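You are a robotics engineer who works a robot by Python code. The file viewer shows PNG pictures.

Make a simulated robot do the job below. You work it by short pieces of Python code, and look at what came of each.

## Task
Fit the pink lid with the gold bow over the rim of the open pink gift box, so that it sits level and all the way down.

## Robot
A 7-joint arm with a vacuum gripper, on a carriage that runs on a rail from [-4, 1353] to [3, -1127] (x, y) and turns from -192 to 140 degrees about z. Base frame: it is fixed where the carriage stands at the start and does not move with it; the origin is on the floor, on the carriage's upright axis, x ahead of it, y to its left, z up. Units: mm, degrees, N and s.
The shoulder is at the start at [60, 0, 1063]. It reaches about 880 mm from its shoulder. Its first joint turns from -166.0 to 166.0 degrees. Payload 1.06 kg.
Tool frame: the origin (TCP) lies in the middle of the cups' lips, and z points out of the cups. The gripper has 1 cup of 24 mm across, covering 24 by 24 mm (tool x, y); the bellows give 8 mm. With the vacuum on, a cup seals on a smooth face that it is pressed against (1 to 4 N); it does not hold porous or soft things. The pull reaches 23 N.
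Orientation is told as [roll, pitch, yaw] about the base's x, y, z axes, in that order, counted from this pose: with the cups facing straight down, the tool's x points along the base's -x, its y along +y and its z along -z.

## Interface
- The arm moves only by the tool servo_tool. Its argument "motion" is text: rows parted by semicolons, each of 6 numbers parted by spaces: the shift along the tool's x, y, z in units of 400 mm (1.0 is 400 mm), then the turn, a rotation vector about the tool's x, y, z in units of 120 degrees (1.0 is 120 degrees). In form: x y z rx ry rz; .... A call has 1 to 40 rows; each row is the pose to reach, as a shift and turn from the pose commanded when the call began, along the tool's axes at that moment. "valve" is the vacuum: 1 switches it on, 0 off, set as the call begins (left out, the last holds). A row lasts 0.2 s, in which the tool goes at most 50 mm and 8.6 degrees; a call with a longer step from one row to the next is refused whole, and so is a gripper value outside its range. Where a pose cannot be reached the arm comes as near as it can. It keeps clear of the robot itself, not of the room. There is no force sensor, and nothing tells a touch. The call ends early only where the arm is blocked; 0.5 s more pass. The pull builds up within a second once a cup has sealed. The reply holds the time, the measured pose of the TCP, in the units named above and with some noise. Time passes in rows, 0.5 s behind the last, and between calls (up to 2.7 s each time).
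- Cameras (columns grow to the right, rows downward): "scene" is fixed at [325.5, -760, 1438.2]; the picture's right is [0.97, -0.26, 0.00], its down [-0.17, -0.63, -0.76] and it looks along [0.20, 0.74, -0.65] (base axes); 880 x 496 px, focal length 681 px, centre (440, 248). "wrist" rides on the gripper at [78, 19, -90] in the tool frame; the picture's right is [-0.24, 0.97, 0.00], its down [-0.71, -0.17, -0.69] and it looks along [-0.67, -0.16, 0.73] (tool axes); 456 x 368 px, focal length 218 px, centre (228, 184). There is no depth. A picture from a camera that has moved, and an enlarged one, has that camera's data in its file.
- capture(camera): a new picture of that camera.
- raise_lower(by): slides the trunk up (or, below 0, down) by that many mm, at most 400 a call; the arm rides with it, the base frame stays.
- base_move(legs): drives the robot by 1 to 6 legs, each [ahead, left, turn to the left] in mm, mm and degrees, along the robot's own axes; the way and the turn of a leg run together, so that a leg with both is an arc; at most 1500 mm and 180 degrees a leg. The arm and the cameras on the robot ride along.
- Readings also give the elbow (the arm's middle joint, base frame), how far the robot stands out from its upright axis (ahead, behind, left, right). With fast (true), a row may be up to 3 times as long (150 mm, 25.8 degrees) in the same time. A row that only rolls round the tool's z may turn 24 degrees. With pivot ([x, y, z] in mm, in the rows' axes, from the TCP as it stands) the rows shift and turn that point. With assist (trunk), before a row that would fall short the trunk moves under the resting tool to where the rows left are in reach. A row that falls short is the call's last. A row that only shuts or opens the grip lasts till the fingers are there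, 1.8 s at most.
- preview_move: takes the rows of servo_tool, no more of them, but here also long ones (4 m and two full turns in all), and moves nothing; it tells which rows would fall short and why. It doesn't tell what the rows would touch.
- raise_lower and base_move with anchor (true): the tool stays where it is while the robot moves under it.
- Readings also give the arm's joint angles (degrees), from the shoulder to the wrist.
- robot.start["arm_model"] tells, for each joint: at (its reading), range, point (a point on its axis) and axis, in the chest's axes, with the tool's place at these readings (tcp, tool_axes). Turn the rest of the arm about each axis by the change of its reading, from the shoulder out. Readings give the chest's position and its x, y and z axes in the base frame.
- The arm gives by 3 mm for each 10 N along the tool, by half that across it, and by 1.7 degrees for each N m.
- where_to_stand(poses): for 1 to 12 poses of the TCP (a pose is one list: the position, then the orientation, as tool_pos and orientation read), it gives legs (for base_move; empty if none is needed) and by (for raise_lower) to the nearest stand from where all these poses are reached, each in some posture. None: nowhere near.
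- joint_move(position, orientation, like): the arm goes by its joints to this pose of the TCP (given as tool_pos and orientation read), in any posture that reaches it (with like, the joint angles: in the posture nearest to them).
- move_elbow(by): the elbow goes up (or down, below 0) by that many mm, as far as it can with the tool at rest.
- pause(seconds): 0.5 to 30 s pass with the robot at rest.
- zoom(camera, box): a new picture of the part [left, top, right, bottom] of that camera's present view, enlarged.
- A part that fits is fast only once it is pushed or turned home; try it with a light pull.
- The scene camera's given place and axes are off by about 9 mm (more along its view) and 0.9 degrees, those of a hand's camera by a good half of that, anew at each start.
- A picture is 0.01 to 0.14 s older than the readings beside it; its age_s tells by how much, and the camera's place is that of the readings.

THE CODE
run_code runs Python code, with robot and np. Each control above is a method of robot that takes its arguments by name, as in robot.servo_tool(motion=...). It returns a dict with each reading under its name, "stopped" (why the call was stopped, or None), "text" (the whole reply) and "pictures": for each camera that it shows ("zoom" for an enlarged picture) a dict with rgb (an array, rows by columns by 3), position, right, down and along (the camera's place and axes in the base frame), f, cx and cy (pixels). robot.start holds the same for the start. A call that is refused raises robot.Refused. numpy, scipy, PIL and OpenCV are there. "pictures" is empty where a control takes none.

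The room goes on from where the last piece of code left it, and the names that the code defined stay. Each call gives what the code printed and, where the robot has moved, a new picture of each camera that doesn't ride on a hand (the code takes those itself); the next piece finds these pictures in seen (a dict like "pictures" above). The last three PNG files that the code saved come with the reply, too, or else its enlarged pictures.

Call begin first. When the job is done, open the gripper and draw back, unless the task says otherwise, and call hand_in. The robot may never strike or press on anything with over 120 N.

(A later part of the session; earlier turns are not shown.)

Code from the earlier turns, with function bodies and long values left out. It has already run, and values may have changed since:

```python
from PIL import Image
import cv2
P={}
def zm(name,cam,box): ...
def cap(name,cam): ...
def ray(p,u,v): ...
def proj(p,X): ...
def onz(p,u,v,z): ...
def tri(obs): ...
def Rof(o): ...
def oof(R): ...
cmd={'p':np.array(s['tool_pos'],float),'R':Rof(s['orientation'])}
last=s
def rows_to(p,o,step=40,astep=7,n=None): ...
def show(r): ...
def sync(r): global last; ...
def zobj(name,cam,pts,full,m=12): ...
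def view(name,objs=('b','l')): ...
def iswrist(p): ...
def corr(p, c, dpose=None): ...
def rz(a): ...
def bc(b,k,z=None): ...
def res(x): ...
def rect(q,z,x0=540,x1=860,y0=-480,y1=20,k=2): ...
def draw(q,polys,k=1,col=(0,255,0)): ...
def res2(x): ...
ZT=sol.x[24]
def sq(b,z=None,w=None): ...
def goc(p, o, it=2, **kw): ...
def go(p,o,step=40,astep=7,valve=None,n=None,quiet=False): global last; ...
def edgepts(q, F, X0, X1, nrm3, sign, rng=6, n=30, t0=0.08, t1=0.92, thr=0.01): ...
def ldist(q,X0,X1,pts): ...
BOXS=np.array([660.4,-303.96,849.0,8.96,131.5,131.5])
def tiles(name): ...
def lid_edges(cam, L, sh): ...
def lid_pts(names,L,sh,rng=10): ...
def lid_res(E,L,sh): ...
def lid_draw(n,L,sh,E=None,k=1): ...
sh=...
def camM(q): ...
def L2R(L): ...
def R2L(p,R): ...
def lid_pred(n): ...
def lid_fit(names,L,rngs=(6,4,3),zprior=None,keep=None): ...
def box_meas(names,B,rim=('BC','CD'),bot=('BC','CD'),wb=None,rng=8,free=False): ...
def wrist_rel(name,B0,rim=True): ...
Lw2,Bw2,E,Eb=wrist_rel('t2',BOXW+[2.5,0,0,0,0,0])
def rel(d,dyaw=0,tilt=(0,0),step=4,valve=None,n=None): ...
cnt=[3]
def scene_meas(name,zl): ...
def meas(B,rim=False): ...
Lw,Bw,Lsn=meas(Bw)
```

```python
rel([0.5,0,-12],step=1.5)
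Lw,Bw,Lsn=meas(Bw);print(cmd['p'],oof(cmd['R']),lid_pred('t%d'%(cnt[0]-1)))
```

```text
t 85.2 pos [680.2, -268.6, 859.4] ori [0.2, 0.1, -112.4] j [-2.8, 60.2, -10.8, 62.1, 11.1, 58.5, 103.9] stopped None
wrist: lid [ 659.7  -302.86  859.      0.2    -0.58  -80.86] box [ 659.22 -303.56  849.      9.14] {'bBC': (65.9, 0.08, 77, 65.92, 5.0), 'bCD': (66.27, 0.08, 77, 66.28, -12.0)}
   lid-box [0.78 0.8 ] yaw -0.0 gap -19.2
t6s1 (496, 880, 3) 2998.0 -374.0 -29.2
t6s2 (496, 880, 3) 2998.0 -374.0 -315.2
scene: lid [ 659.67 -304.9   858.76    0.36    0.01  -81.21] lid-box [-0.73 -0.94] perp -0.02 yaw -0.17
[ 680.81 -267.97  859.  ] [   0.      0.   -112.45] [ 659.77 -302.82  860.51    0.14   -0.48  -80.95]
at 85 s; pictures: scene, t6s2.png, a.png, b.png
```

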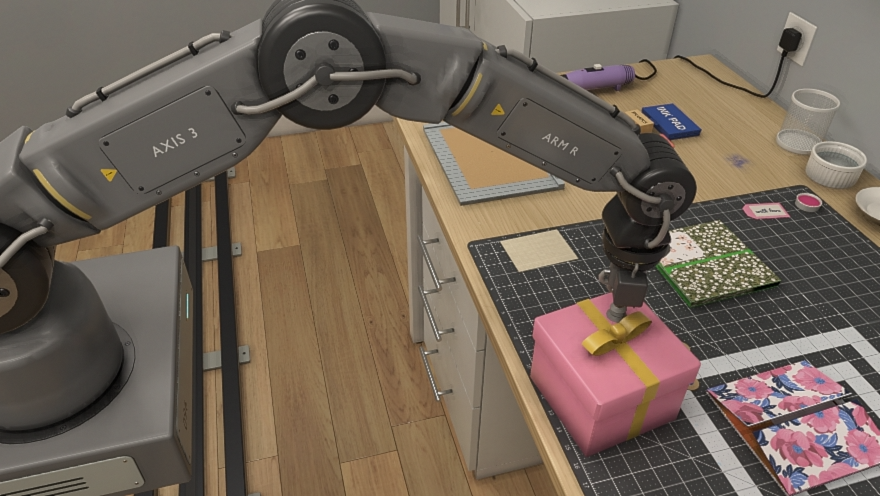

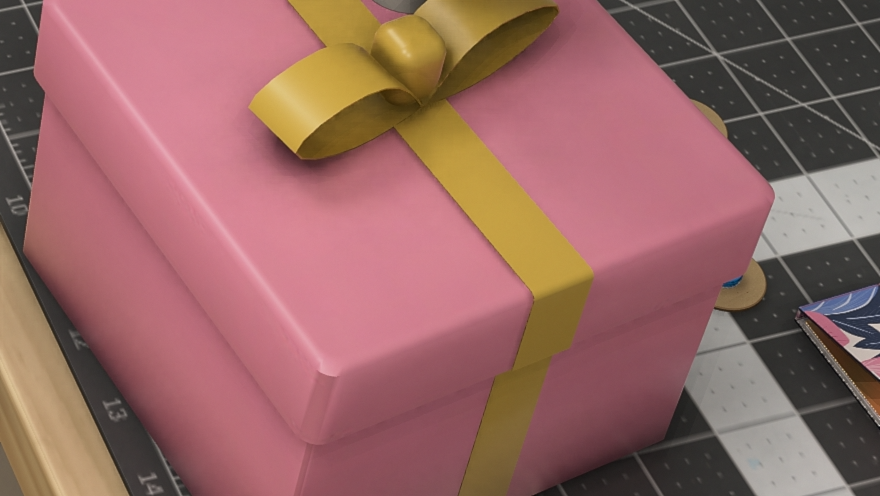

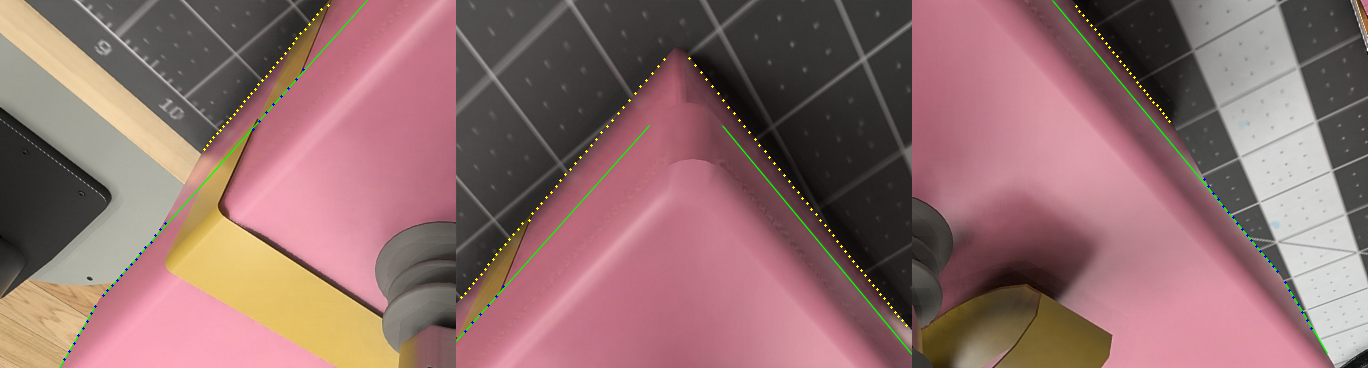

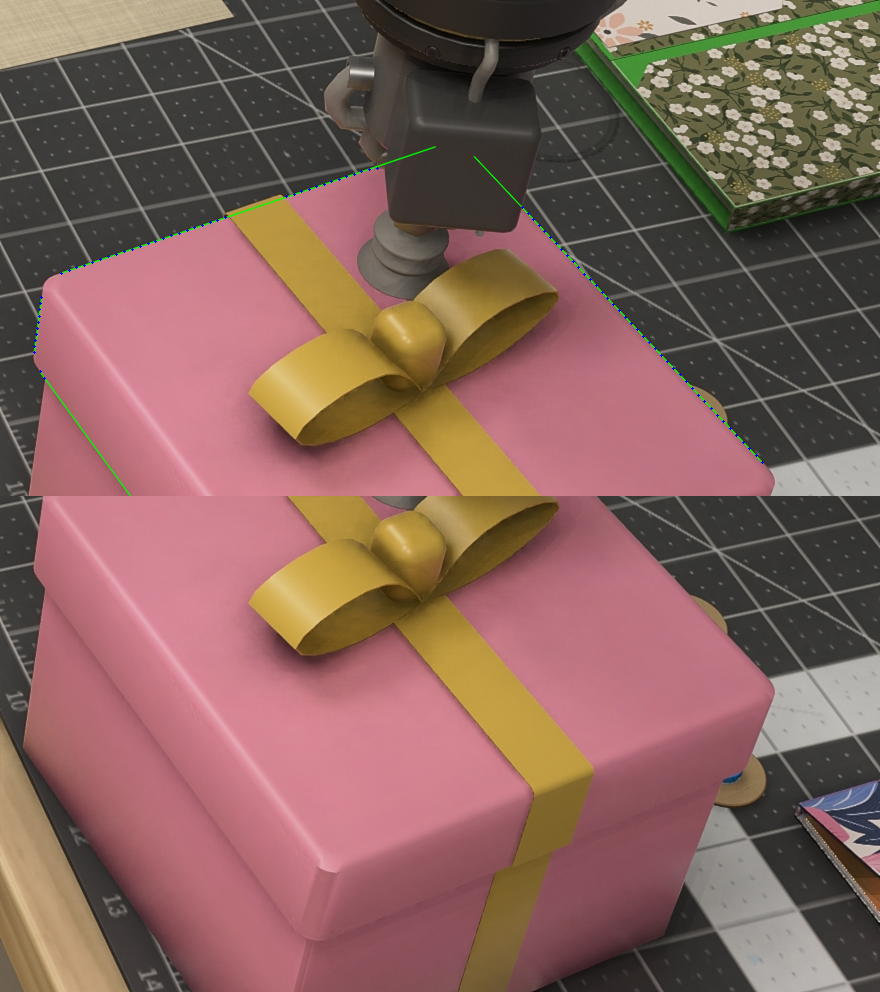

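```python
rel([-0.2,-0.2,-8],step=1)
Lw,Bw,Lsn=meas(Bw);print(cmd['p'],lid_pred('t%d'%(cnt[0]-1)))
rel([0,0,-4],step=1)
Lw,Bw,Lsn=meas(Bw);print(cmd['p'],lid_pred('t%d'%(cnt[0]-1)))
```

```text
t 88.4 pos [680.1, -268.5, 851.9] ori [0.2, 0.1, -112.4] j [-2.7, 61.0, -10.8, 61.9, 11.1, 57.9, 103.9] stopped None
wrist: lid [ 658.97 -302.87  853.37   -0.06   -0.46  -80.91] box [ 658.73 -302.99  849.      9.07] {'bBC': (65.91, 0.08, 76, 65.93, 3.0), 'bCD': (66.26, 0.08, 77, 66.27, -9.0)}
   lid-box [0.47 0.09] yaw 0.02 gap -24.8
t7s1 (496, 880, 3) 2998.0 -374.0 -29.2
t7s2 (496, 880, 3) 2998.0 -374.0 -315.2
scene: lid [ 659.46 -305.49  852.39    0.02    0.25  -81.21] lid-box [-0.94 -1.53] perp 0.16 yaw -0.17
[ 680.61 -268.17  851.  ] [ 659.06 -302.83  854.22    0.15   -0.55  -81.01]
t 90.4 pos [680.3, -267.6, 851.2] ori [0.2, 0.1, -112.4] j [-2.7, 61.1, -10.7, 61.9, 11.2, 57.7, 103.9] stopped None
wrist: lid [ 659.14 -302.75  852.04   -0.07   -0.45  -80.88] box [ 658.93 -303.23  849.      9.12] {'bBC': (65.91, 0.08, 77, 65.92, 3.0), 'bCD': (66.25, 0.08, 77, 66.27, -9.0)}
   lid-box [0.44 0.44] yaw 0.0 gap -26.1
t8s1 (496, 880, 3) 2998.0 -374.0 -29.2
t8s2 (496, 880, 3) 2998.0 -374.0 -315.2
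scene: lid [ 659.52 -305.02  851.68    0.02    0.26  -81.21] lid-box [-0.88 -1.06] perp -0.07 yaw -0.17
[ 680.61 -268.17  847.  ] [ 659.23 -302.71  851.77    0.13   -0.6   -80.97]
at 90 s; pictures: scene, t8s2.png, a.png, b.png
```

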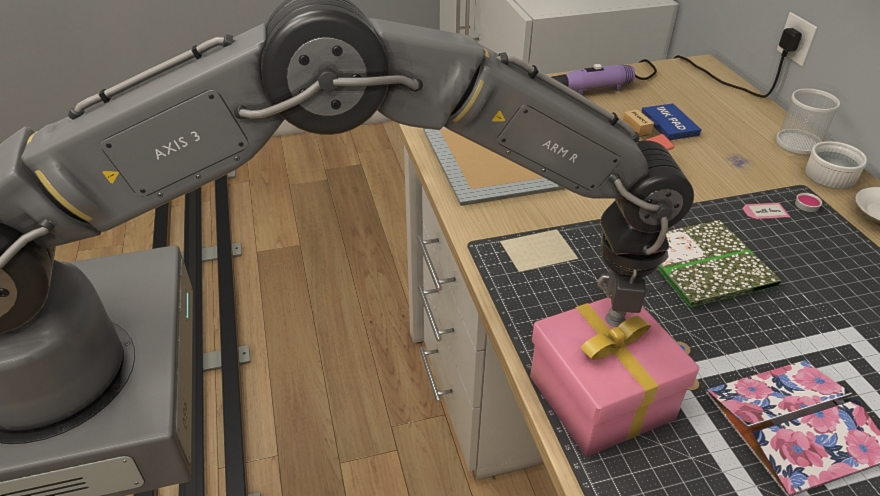

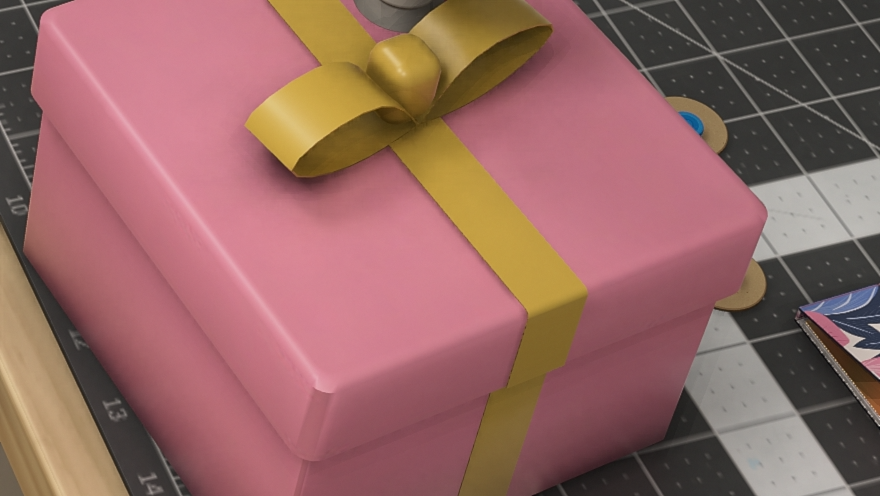

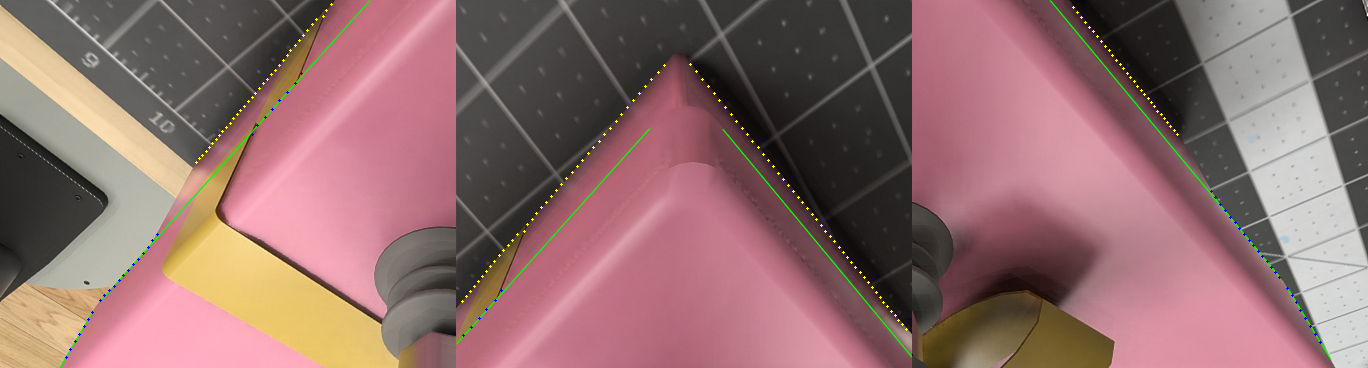

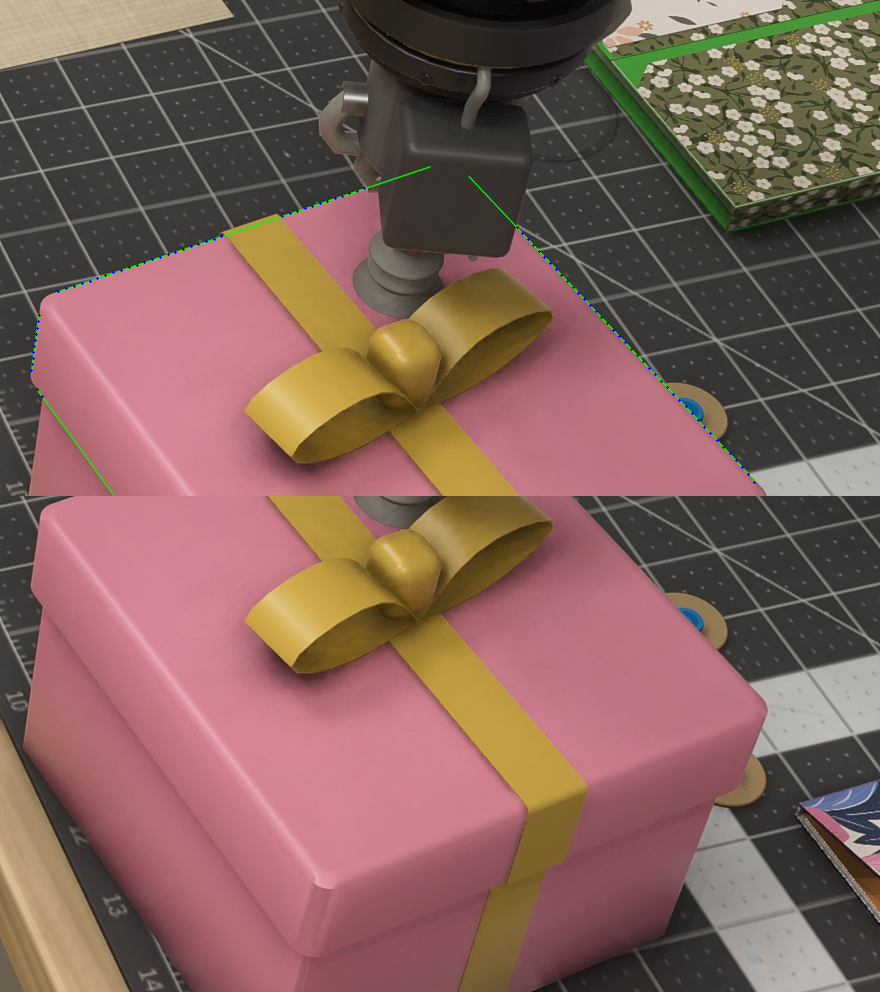

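```python
rel([0,0,-2.5],step=1)
Lw,Bw,Lsn=meas(Bw);print(cmd['p'])
for a,b in [('t7s1','t8s1'),('t8s1','t9s1')]:
    A=cv2.cvtColor(P[a]['rgb'],cv2.COLOR_RGB2GRAY);B_=cv2.cvtColor(P[b]['rgb'],cv2.COLOR_RGB2GRAY)
    for nm,(x0,y0,x1,y1) in {'bow':(240,340,380,470),'cornerB':(20,280,120,400)}.items():
        w=np.eye(2,3,dtype=np.float32);cc,w=cv2.findTransformECC(A[y0:y1,x0:x1],B_[y0:y1,x0:x1],w,cv2.MOTION_TRANSLATION);print(a,b,nm,w[:,2])
rel([0,0,6],step=1.5)
rel([0,0,0],valve=0,n=3);robot.pause(seconds=1.5)
rel([0,0,12],step=2);show(last)
Lsn,Es=scene_meas('rel',852)
cap('wrel','wrist')
```

```text
t 92.2 pos [680.3, -267.2, 849.3] ori [0.3, 0.1, -112.4] j [-2.8, 61.4, -10.7, 61.8, 11.2, 57.5, 103.9] stopped None
wrist: lid [ 659.24 -303.15  852.04   -0.14   -0.41  -80.95] box [ 658.86 -303.94  849.      9.05] {'bBC': (65.91, 0.07, 77, 65.92, 3.0), 'bCD': (66.25, 0.08, 76, 66.26, -9.0)}
   lid-box [0.59 0.72] yaw 0.0 gap -26.1
t9s1 (496, 880, 3) 2998.0 -374.0 -29.2
t9s2 (496, 880, 3) 2998.0 -374.0 -315.2
scene: lid [ 659.67 -304.86  851.09    0.      0.27  -81.22] lid-box [-0.73 -0.9 ] perp -0.04 yaw -0.18
[ 680.61 -268.17  844.5 ]
t7s1 t8s1 bow [-0.97  0.48]
t7s1 t8s1 cornerB [-0.41  0.19]
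t8s1 t9s1 bow [-0.09  0.91]
t8s1 t9s1 cornerB [0.17 0.45]
t 97.2 pos [680.0, -268.4, 862.9] ori [0.2, 0.1, -112.4] j [-2.9, 59.8, -10.9, 62.2, 11.1, 58.9, 103.9] stopped None
rels1 (496, 880, 3) 2998.0 -374.0 -29.2
rels2 (496, 880, 3) 2998.0 -374.0 -315.2
scene: lid [ 660.48 -304.73  852.3     0.03    0.23  -81.19] lid-box [ 0.08 -0.77] perp 0.53 yaw -0.15
at 97 s; pictures: scene, rels1.png, rels2.png, wrel.png
```

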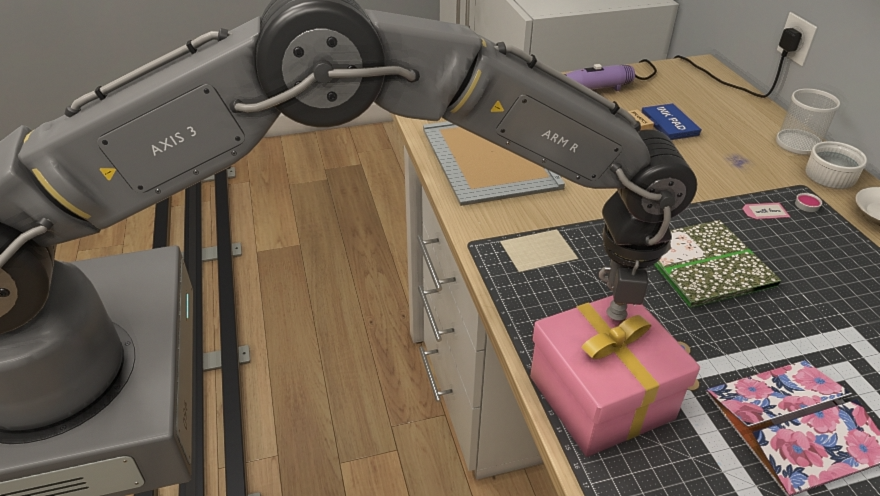

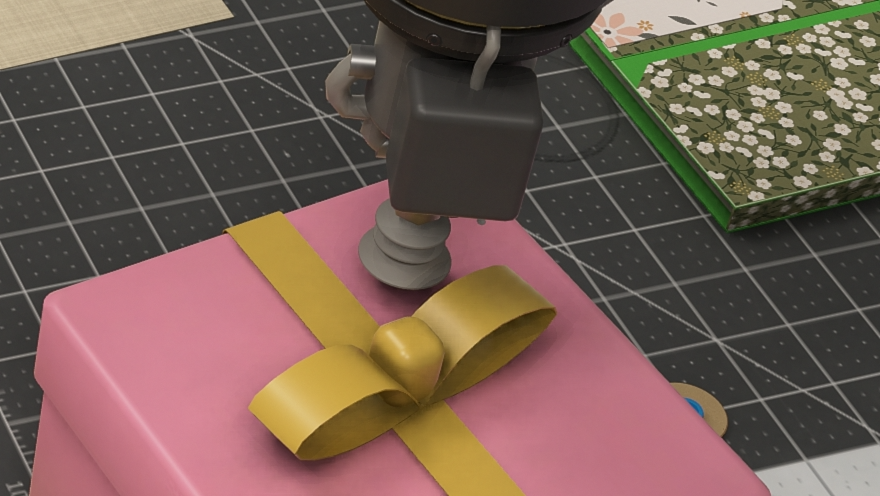

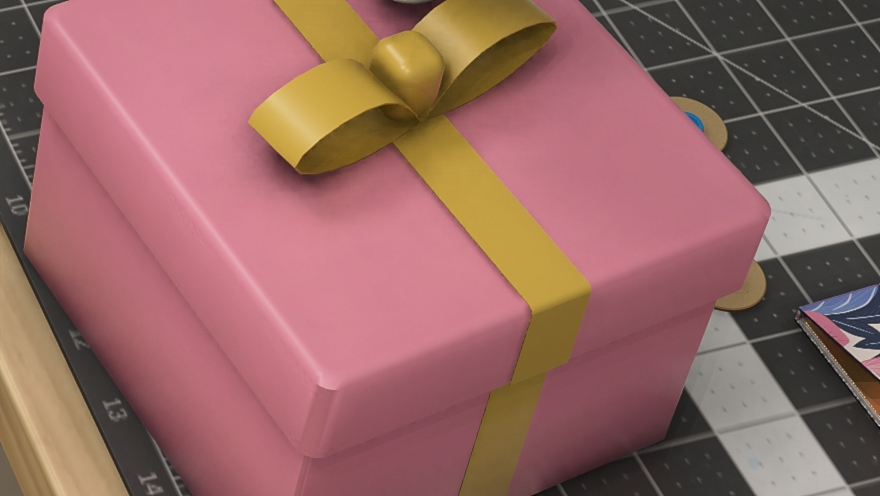

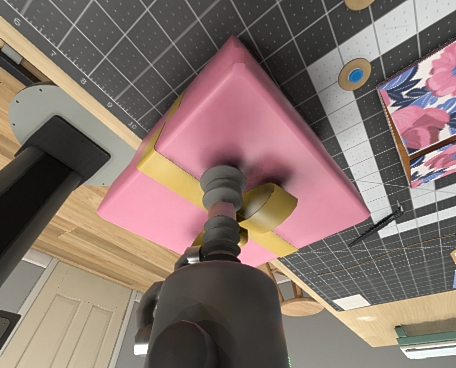

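```python
rel([0,0,110],step=20)
go([560,-290,985],[0,0,-20],step=25)
go([520,-300,930],[0,0,15],step=25)
Lf=np.r_[660.3,-304,852,0,0,-81]
BOX=np.array([bc(np.r_[660,-304,0,9,150,150],k,z) for z in (870,ZT) for k in 'ABCD'])
go([520,-370,930],[0,0,0],step=25);view('f1',('b',))
print('wrist',lid_fit(['f1b'],Lf,rngs=(8,4,3))[0])
go([450,-260,1057],[0,0,0],step=30)
zm('f2','scene',[505,280,730,460])
print('scene',lid_fit(['f2'],Lf,rngs=(8,4,3))[0])
f=cap('f3','scene')
d=np.abs(cv2.GaussianBlur(f['rgb'],(0,0),1).astype(float)-cv2.GaussianBlur(P['sfull']['rgb'],(0,0),1)).max(2)
Image.fromarray(np.clip(d*4,0,255).astype(np.uint8)).save('diff.png')
Image.fromarray(cv2.resize(P['f1b']['rgb'],None,fx=2,fy=2,interpolation=cv2.INTER_CUBIC)).save('a.png')
Image.fromarray(P['f2']['rgb']).save('b.png')
```

```text
t 102.0 pos [558.8, -290.2, 986.4] ori [0.1, -0.5, -19.8] j [10.1, 28.4, 5.3, 95.7, -3.0, 55.5, 16.1] stopped None
t 103.4 pos [520.0, -300.1, 930.8] ori [-0.3, -0.4, 15.2] j [17.3, 28.7, 11.6, 106.9, -8.1, 44.7, -16.5] stopped None
t 104.4 pos [519.0, -370.8, 928.8] ori [-0.2, -0.2, 0.0] j [21.9, 30.6, 7.0, 103.6, -5.1, 45.8, -12.3] stopped None
f1b (368, 456, 3) 416.9 65.1 189.8
t 105.1 pos [519.0, -370.8, 928.9] ori [-0.3, -0.2, 0.1] j [21.8, 30.5, 7.0, 103.6, -5.2, 45.8, -12.3] stopped None
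wrist [ 659.9  -305.74  852.13    0.37   -0.13  -81.01]
t 107.0 pos [448.9, -261.6, 1057.8] ori [-0.3, -0.4, 0.1] j [14.2, 5.8, 11.5, 115.0, -1.7, 59.0, -2.0] stopped None
f2 (496, 880, 3) 1877.6 -49.1 -88.2
scene [ 660.45 -304.65  852.28    0.01    0.2   -81.21]
at 107 s; pictures: scene, diff.png, a.png, b.png
```

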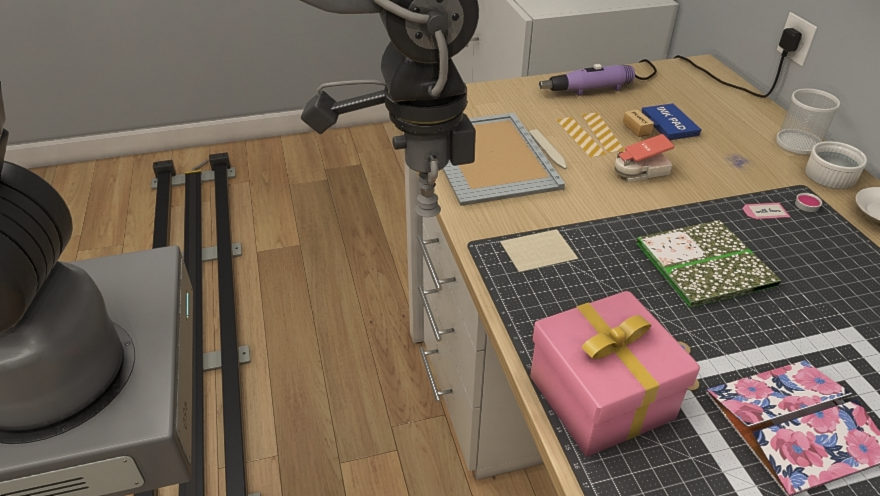

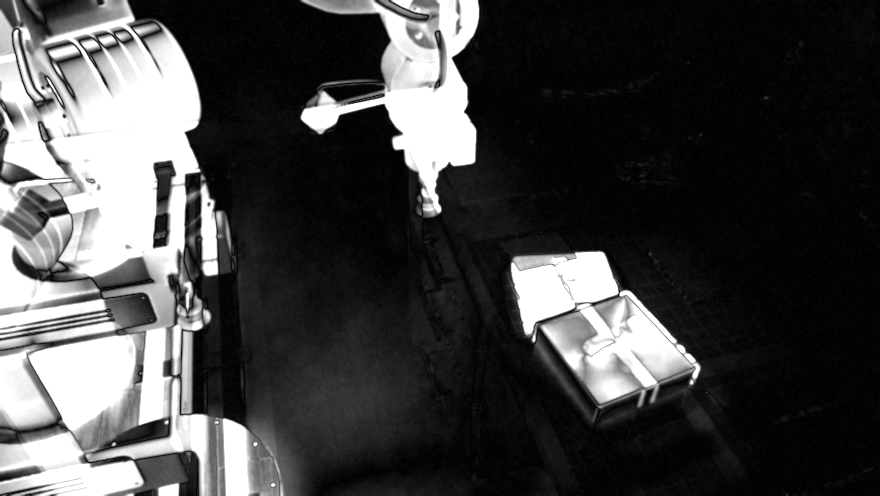

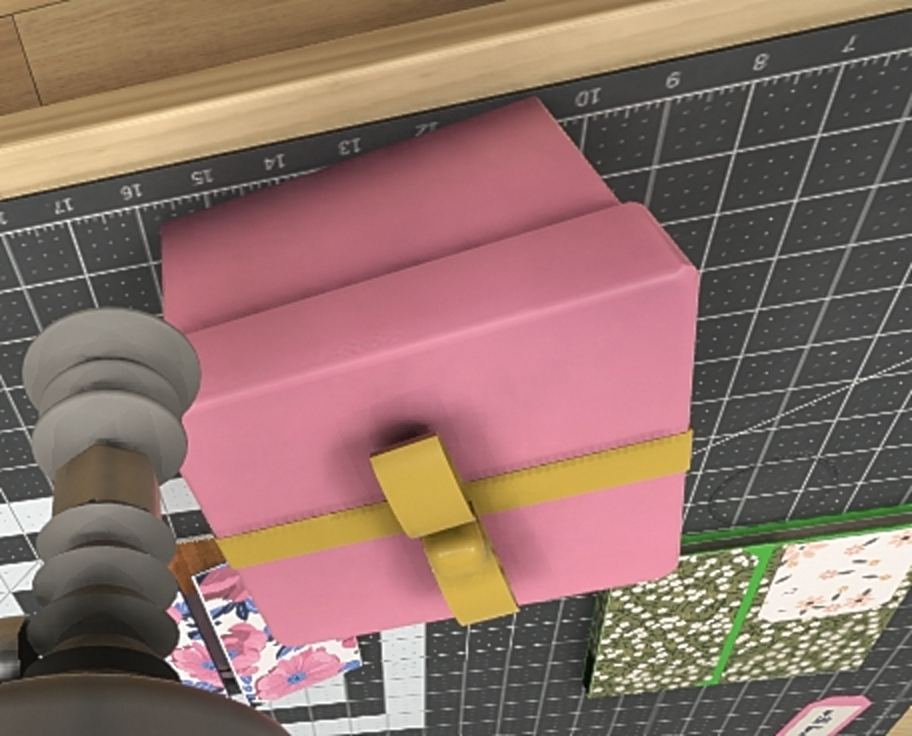

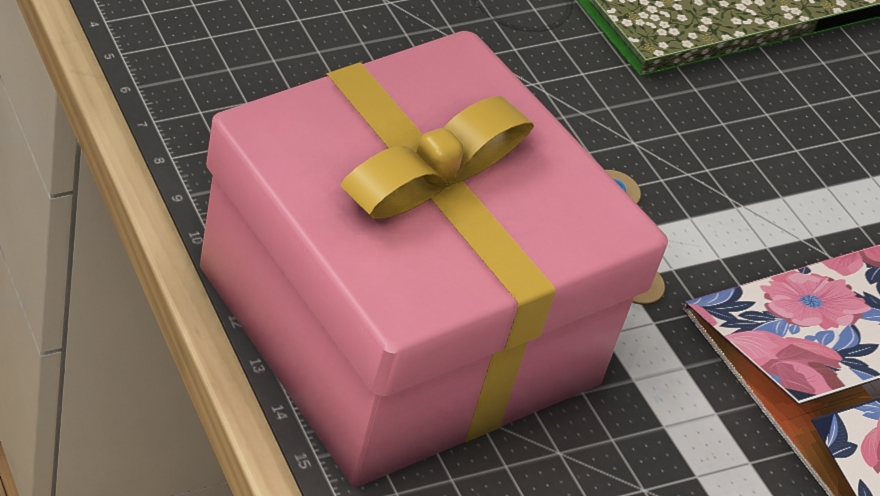

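Request:
hand_in()

```text
Handed in.
```

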